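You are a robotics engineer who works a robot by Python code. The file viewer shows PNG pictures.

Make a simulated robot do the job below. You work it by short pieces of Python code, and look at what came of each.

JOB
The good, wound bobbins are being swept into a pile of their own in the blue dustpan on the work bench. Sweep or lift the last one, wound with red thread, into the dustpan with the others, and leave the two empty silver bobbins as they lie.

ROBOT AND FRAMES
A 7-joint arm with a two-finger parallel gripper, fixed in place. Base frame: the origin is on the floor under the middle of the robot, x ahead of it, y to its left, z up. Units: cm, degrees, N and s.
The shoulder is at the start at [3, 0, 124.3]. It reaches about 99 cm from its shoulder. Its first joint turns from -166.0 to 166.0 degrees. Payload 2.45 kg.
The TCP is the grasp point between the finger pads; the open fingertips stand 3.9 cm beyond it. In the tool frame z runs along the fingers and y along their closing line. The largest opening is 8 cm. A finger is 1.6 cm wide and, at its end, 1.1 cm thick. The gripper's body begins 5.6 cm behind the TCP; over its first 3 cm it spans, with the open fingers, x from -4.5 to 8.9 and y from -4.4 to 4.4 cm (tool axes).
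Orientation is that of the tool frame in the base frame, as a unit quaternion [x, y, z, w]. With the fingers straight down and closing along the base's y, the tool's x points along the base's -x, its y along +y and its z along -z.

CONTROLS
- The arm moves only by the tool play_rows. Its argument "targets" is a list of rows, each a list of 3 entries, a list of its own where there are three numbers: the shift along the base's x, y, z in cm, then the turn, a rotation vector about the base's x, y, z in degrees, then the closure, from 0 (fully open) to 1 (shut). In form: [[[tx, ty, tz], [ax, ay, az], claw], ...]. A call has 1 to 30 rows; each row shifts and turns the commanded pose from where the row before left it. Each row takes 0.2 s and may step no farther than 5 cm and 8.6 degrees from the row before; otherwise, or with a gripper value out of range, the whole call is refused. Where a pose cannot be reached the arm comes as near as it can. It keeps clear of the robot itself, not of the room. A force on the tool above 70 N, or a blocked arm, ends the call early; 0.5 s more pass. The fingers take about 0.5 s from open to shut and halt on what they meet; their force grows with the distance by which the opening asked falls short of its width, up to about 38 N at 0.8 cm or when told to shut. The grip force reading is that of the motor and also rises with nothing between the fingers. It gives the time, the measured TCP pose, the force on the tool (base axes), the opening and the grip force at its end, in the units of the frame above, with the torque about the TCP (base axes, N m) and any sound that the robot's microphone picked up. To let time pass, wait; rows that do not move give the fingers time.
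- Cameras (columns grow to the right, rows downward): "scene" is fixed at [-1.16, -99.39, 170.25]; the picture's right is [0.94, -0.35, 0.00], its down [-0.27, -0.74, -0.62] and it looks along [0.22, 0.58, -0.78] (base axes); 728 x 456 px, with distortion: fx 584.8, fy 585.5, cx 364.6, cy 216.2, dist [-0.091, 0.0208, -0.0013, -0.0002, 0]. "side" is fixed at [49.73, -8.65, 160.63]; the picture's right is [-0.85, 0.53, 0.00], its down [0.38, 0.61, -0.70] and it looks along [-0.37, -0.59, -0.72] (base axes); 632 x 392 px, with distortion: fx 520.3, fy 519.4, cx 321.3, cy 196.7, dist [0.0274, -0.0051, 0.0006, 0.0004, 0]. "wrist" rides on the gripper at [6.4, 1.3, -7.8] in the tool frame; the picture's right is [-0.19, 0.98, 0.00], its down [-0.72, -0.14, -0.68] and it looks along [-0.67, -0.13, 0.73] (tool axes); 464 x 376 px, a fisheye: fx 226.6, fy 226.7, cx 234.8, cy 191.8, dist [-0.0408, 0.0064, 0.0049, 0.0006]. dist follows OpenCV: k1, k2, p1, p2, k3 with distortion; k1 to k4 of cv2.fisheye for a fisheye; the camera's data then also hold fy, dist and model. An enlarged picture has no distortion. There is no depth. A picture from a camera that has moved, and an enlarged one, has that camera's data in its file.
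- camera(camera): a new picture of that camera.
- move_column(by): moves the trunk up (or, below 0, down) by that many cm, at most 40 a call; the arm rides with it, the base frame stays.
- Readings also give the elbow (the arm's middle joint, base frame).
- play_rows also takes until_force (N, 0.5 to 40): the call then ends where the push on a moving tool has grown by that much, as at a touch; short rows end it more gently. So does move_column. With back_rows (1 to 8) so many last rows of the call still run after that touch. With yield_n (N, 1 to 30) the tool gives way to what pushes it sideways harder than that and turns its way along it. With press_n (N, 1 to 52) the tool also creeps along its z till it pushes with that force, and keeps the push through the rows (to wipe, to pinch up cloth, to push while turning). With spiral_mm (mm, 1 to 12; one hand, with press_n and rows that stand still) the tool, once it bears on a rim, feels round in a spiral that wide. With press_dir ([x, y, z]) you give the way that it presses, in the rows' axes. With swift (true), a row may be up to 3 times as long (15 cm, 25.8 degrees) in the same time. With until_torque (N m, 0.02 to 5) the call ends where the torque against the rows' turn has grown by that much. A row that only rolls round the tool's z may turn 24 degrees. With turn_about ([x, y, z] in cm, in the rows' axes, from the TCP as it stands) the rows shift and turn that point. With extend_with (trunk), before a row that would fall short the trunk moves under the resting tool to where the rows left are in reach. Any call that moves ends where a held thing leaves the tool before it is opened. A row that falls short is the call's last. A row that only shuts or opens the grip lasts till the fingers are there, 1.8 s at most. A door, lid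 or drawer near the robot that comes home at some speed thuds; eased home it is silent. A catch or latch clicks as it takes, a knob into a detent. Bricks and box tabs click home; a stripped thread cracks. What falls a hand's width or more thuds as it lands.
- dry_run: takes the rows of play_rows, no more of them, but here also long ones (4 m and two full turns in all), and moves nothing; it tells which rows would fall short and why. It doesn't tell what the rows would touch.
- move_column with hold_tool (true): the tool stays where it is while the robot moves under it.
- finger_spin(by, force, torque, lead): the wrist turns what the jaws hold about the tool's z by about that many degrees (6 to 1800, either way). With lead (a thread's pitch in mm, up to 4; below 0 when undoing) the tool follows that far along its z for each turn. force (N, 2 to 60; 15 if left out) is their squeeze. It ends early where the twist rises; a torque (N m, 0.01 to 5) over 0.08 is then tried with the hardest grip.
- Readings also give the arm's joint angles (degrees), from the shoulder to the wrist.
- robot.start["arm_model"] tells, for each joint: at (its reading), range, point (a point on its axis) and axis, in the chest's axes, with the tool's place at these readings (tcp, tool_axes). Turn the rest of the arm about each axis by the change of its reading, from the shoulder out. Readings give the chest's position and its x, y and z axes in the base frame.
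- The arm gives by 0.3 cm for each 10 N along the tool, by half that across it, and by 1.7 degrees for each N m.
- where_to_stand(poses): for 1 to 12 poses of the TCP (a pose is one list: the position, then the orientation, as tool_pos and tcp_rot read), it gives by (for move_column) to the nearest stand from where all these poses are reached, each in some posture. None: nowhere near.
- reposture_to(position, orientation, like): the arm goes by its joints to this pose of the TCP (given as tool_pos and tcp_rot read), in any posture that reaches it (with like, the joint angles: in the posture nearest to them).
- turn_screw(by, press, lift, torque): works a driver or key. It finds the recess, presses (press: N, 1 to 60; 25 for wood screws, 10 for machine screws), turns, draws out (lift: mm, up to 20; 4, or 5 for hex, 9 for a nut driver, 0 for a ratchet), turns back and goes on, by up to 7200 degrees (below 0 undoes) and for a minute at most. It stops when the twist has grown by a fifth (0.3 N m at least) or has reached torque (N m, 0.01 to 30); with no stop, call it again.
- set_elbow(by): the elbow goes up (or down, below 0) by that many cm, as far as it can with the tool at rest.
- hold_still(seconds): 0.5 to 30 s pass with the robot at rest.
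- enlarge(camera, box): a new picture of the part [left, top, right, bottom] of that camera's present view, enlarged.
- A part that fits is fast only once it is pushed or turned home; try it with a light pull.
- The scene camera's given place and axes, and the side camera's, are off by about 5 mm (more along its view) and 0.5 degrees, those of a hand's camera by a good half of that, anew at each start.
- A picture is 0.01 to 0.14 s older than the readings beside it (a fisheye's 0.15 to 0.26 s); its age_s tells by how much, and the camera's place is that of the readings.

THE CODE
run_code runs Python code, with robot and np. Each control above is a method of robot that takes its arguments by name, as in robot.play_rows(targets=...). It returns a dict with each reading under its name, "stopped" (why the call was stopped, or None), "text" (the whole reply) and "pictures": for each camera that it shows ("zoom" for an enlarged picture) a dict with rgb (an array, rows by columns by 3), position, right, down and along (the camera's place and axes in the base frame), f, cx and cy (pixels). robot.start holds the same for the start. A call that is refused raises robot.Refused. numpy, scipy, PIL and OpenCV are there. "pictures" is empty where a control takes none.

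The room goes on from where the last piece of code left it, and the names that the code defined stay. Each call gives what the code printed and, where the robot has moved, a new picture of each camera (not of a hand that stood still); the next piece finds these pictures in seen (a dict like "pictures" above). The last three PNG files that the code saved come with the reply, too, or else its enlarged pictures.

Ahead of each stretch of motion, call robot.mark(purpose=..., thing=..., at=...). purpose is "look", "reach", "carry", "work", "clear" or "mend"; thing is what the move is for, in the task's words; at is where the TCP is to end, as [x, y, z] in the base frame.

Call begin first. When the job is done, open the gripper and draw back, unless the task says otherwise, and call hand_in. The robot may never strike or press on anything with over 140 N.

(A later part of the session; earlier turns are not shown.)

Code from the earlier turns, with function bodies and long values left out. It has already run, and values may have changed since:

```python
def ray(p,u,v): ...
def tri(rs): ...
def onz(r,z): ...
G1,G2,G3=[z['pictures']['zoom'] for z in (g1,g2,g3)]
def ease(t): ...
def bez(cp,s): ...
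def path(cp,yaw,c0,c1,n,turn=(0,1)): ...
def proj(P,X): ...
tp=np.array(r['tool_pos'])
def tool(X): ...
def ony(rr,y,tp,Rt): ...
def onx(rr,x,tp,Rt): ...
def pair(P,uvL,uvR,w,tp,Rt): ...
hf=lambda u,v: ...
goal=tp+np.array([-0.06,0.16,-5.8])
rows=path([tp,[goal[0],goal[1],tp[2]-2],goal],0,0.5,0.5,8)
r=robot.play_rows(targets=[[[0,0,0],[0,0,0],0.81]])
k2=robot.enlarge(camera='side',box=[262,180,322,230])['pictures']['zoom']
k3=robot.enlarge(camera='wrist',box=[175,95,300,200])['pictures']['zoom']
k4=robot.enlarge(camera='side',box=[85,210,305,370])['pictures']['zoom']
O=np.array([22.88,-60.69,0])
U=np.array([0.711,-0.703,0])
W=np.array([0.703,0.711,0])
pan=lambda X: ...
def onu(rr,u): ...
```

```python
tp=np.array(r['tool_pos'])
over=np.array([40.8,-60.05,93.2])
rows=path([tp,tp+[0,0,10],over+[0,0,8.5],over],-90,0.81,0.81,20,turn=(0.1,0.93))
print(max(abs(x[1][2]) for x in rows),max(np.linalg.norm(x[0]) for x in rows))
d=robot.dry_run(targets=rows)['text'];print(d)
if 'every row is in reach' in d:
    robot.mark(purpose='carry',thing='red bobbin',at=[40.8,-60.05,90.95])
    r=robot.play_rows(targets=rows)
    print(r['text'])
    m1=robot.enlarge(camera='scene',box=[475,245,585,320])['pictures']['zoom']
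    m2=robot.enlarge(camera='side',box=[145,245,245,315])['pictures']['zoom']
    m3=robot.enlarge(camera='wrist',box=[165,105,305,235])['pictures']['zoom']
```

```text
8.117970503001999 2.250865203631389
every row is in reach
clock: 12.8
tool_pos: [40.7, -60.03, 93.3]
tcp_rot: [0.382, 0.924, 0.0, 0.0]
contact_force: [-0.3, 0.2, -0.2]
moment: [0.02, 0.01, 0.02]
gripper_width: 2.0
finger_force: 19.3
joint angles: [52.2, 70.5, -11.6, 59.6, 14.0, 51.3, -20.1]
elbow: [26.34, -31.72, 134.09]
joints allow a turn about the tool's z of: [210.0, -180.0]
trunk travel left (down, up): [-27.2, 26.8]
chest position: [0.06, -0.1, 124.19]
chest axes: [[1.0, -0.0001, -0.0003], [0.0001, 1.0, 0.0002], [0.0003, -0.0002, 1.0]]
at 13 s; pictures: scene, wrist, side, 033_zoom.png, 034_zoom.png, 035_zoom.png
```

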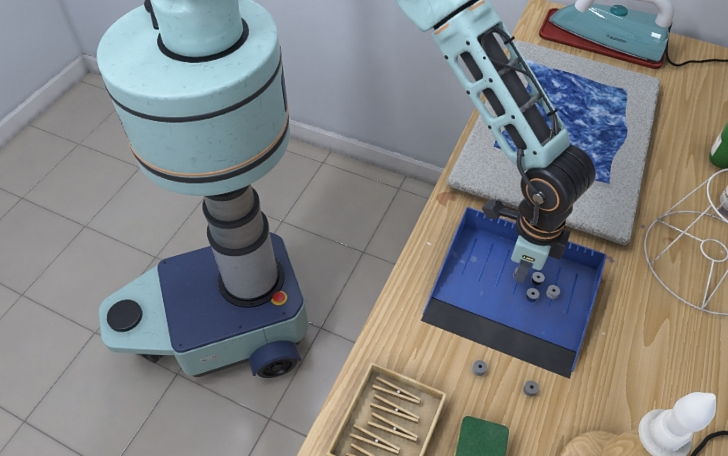

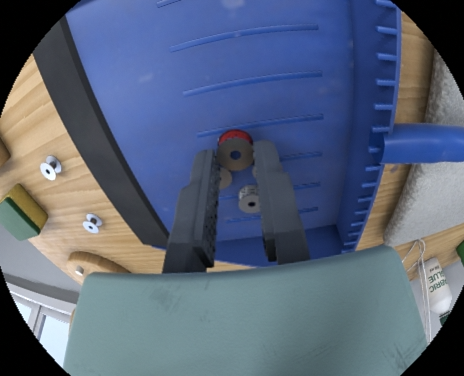

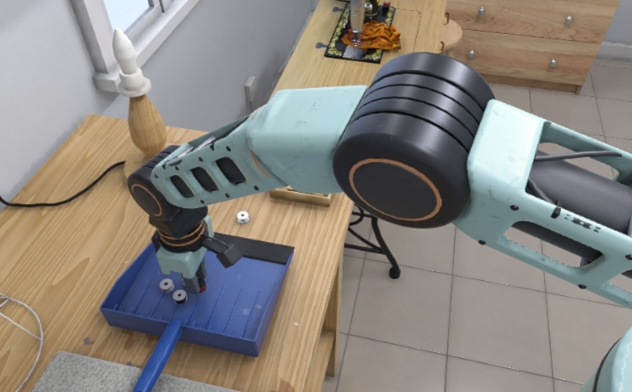

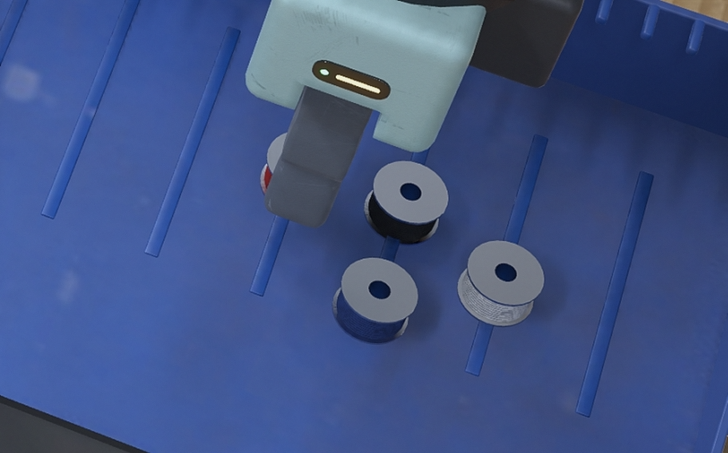

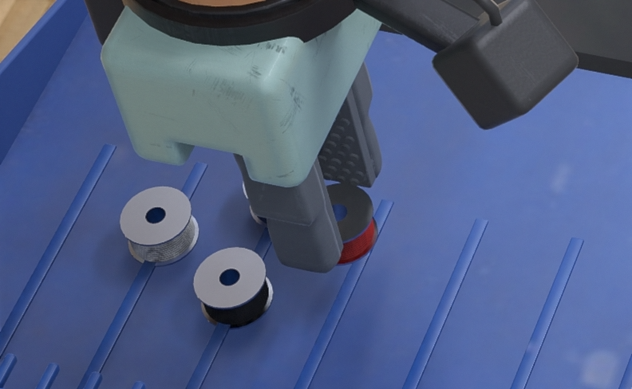

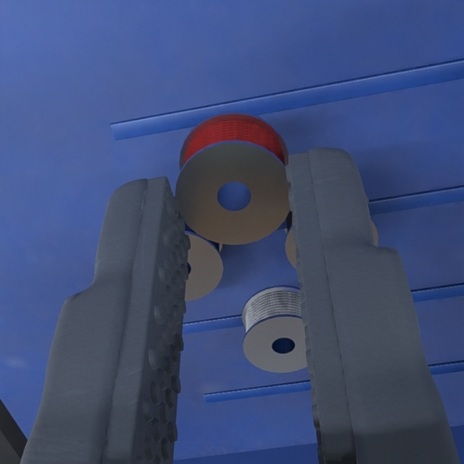

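```python
rows=[[[0,0,-dz],[0,0,0],0.81] for dz in (0.4,0.5,0.5,0.45,0.3,0.15,0.08)]
r=robot.play_rows(targets=rows,until_force=2.5)
print(r['text'])
m1=robot.enlarge(camera='scene',box=[475,245,585,320])['pictures']['zoom']
m2=robot.enlarge(camera='side',box=[145,255,245,325])['pictures']['zoom']
m3=robot.enlarge(camera='wrist',box=[165,105,305,235])['pictures']['zoom']
```

```text
clock: 14.6
tool_pos: [40.8, -60.08, 91.55]
tcp_rot: [0.382, 0.924, 0.0, 0.0]
contact_force: [0.0, 0.0, 0.1]
moment: [0.04, 0.0, 0.02]
gripper_width: 2.0
finger_force: 19.2
joint angles: [52.5, 72.4, -11.4, 58.5, 14.1, 50.4, -20.1]
elbow: [26.61, -32.22, 132.89]
joints allow a turn about the tool's z of: [210.0, -180.0]
trunk travel left (down, up): [-27.2, 26.8]
chest position: [0.05, -0.09, 124.18]
chest axes: [[1.0, -0.0001, -0.0002], [0.0001, 1.0, 0.0001], [0.0002, -0.0001, 1.0]]
stopped in row 6: the force on the tool changed by as much as was asked; the commanded pose now lies on the row's line, as far along as the tool got
at 15 s; pictures: scene, wrist, side, 038_zoom.png, 039_zoom.png, 040_zoom.png
```

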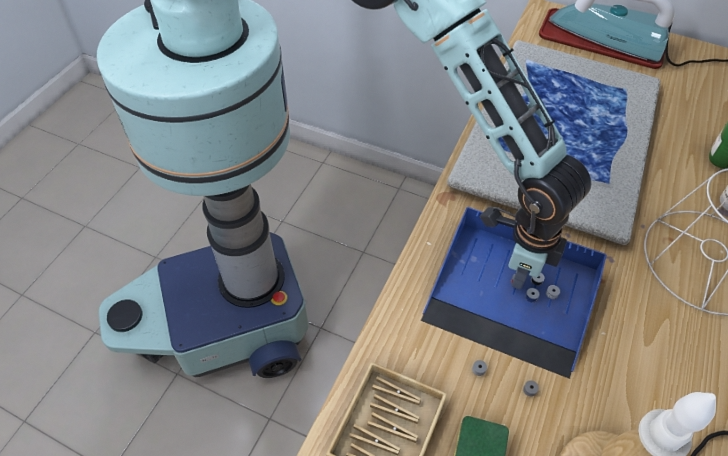

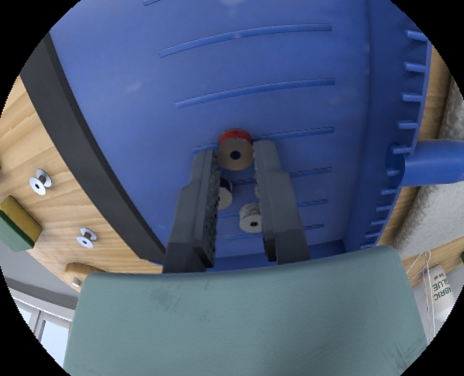

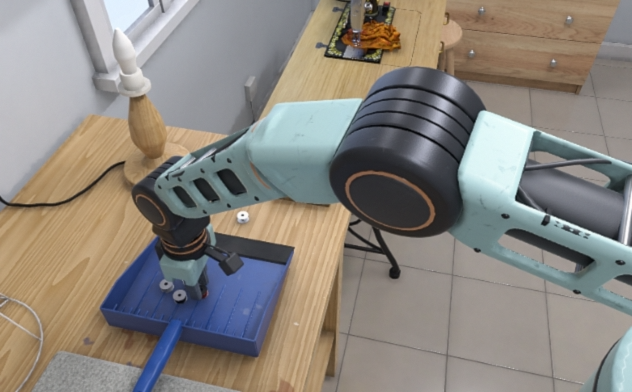

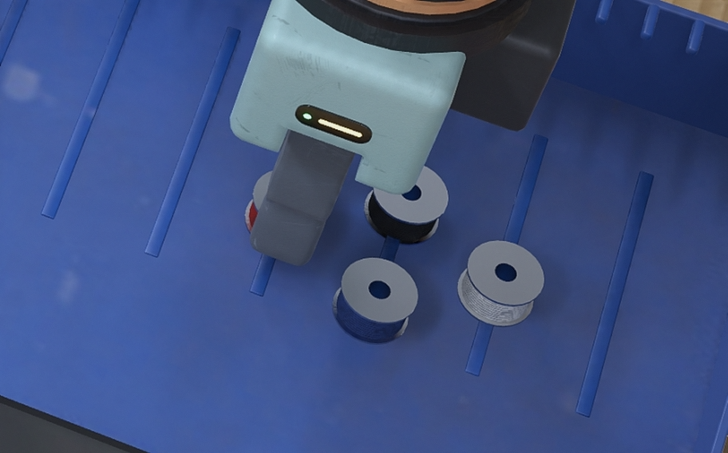

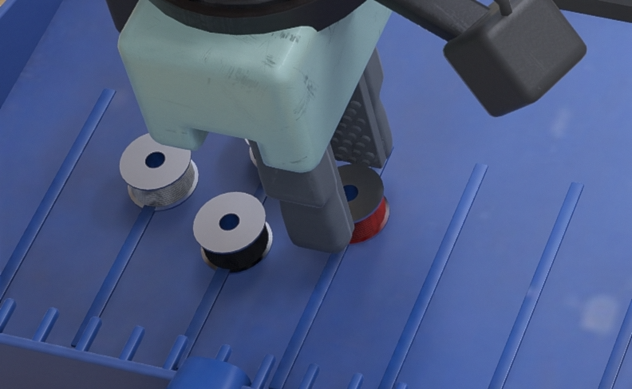

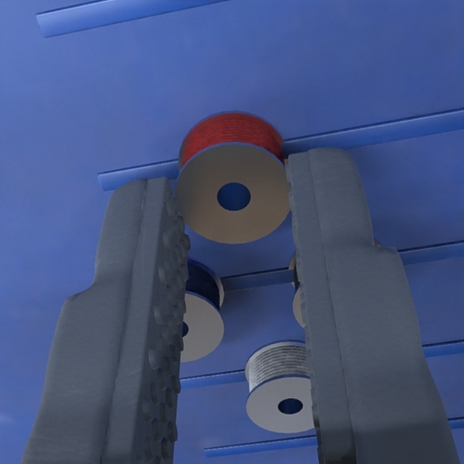

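```python
for n,s in [('red',[ray(m2,349,192),ray(m3,233.5,196.5)]),('white',[ray(m2,155.5,159.5),ray(m3,290,406)]),('white ss',[ray(m2,155.5,159.5),ray(m1,505.5,272.5)]),('blue sw',[ray(m1,379,289.5),ray(m3,176,329)])]:
    x,e=tri(s);print(n,x,pan(x),e)
print('red on table',tri([ray(k2,334,217.5),ray(k3,225,290)]))
n1=robot.enlarge(camera='side',box=[175,275,225,310])['pictures']['zoom']
n3=robot.enlarge(camera='wrist',box=[205,120,265,175])['pictures']['zoom']
```

```text
red [ 40.86 -60.31  88.56] [12.52 12.91 88.56] [0.0, 0.0]
white [ 45.31 -64.39  88.73] [18.54 13.14 88.73] [0.07, 0.07]
white ss [ 45.1  -64.17  88.68] [18.25 13.15 88.68] [0.26, 0.26]
blue sw [ 41.37 -63.46  88.97] [15.09 11.03 88.97] [0.17, 0.17]
red on table (array([ 18.88, -67.68,  88.95]), [0.12, 0.12])
at 15 s; pictures: 042_zoom.png, 043_zoom.png
```

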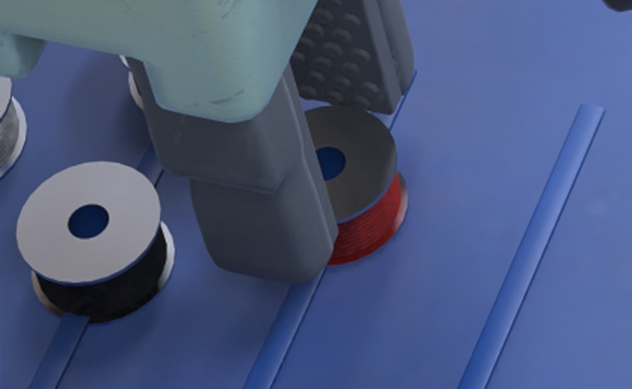

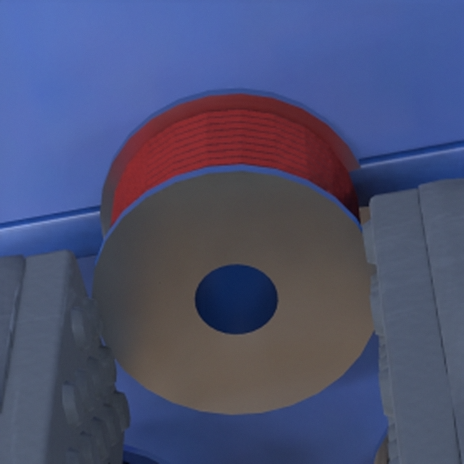

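```python
tp=np.array(r['tool_pos'])
end=tp+np.array([-8,6,20])
robot.mark(purpose='clear',thing='red bobbin',at=[float(x) for x in end])
rows=[[[0,0,0],[0,0,0],0.55]]
up=path([tp,tp+[0,0,14],end],0,0.55,0.0,12)
for i,x in enumerate(up): x[2]=float(0.55*(1-ease(np.clip((i-2)/7,0,1))))
r=robot.play_rows(targets=rows+up)
print(r['text'])
f1=robot.enlarge(camera='scene',box=[390,250,590,410])['pictures']['zoom']
f2=robot.enlarge(camera='side',box=[140,180,320,320])['pictures']['zoom']
f3=robot.enlarge(camera='wrist',box=[170,20,310,140])['pictures']['zoom']
```

```text
clock: 17.9
tool_pos: [32.76, -53.96, 111.5]
tcp_rot: [0.383, 0.924, 0.0, 0.002]
contact_force: [-0.4, 0.3, 0.3]
moment: [0.03, 0.0, -0.02]
gripper_width: 7.99
finger_force: 0.1
joint angles: [52.2, 42.1, -13.4, 87.2, 11.4, 51.9, -24.3]
elbow: [20.54, -24.39, 151.84]
joints allow a turn about the tool's z of: [230.0, -190.0]
trunk travel left (down, up): [-27.2, 26.8]
chest position: [0.05, -0.09, 124.18]
chest axes: [[1.0, -0.0001, -0.0003], [0.0001, 1.0, 0.0001], [0.0003, -0.0001, 1.0]]
at 18 s; pictures: scene, wrist, side, 045_zoom.png, 046_zoom.png, 047_zoom.png
```

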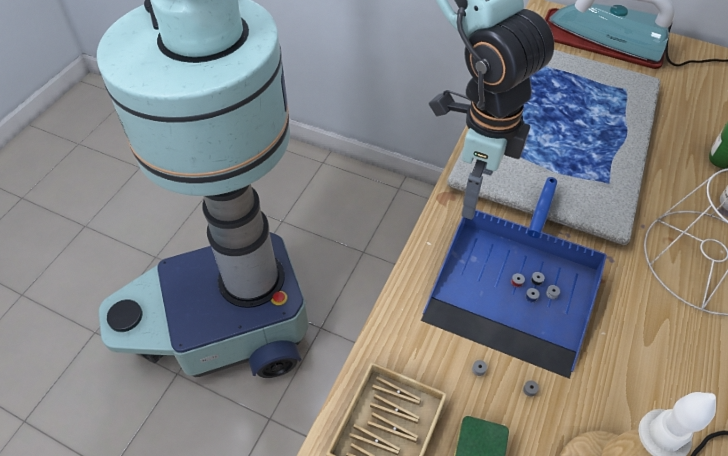

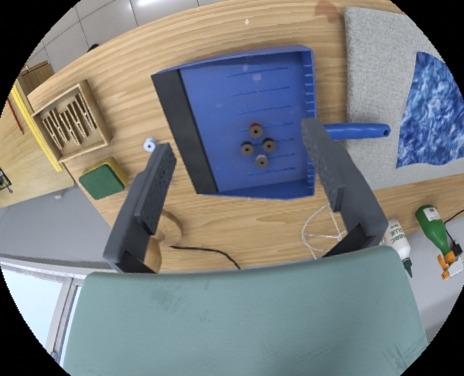

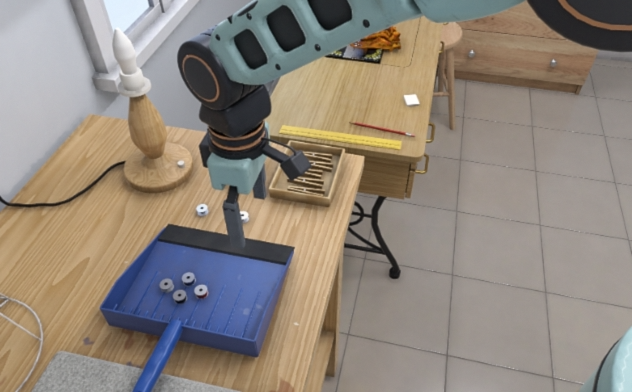

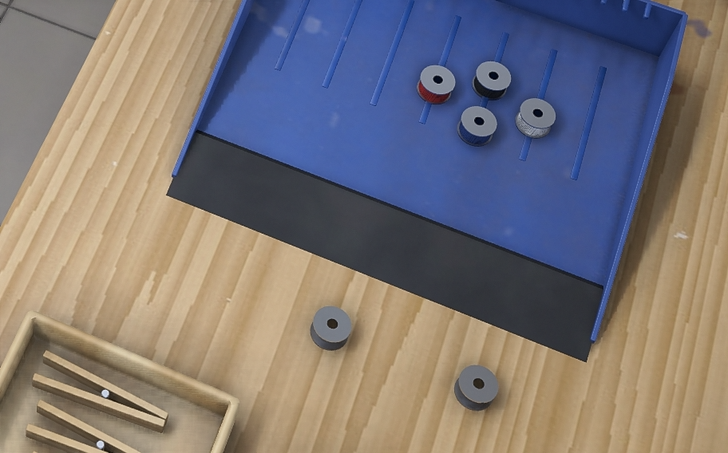

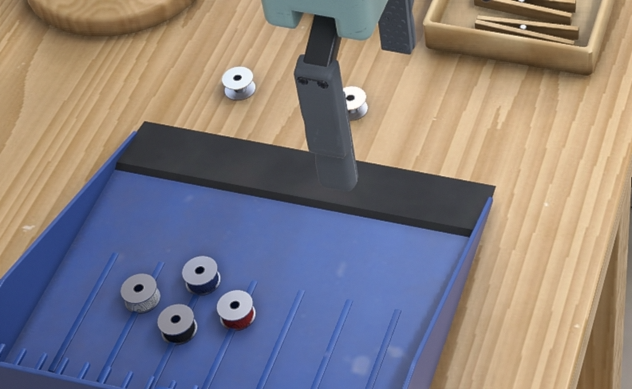

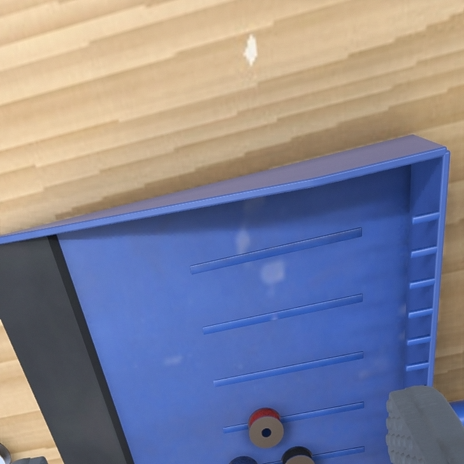

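Request:
hand_in()

```text
Handed in.
```

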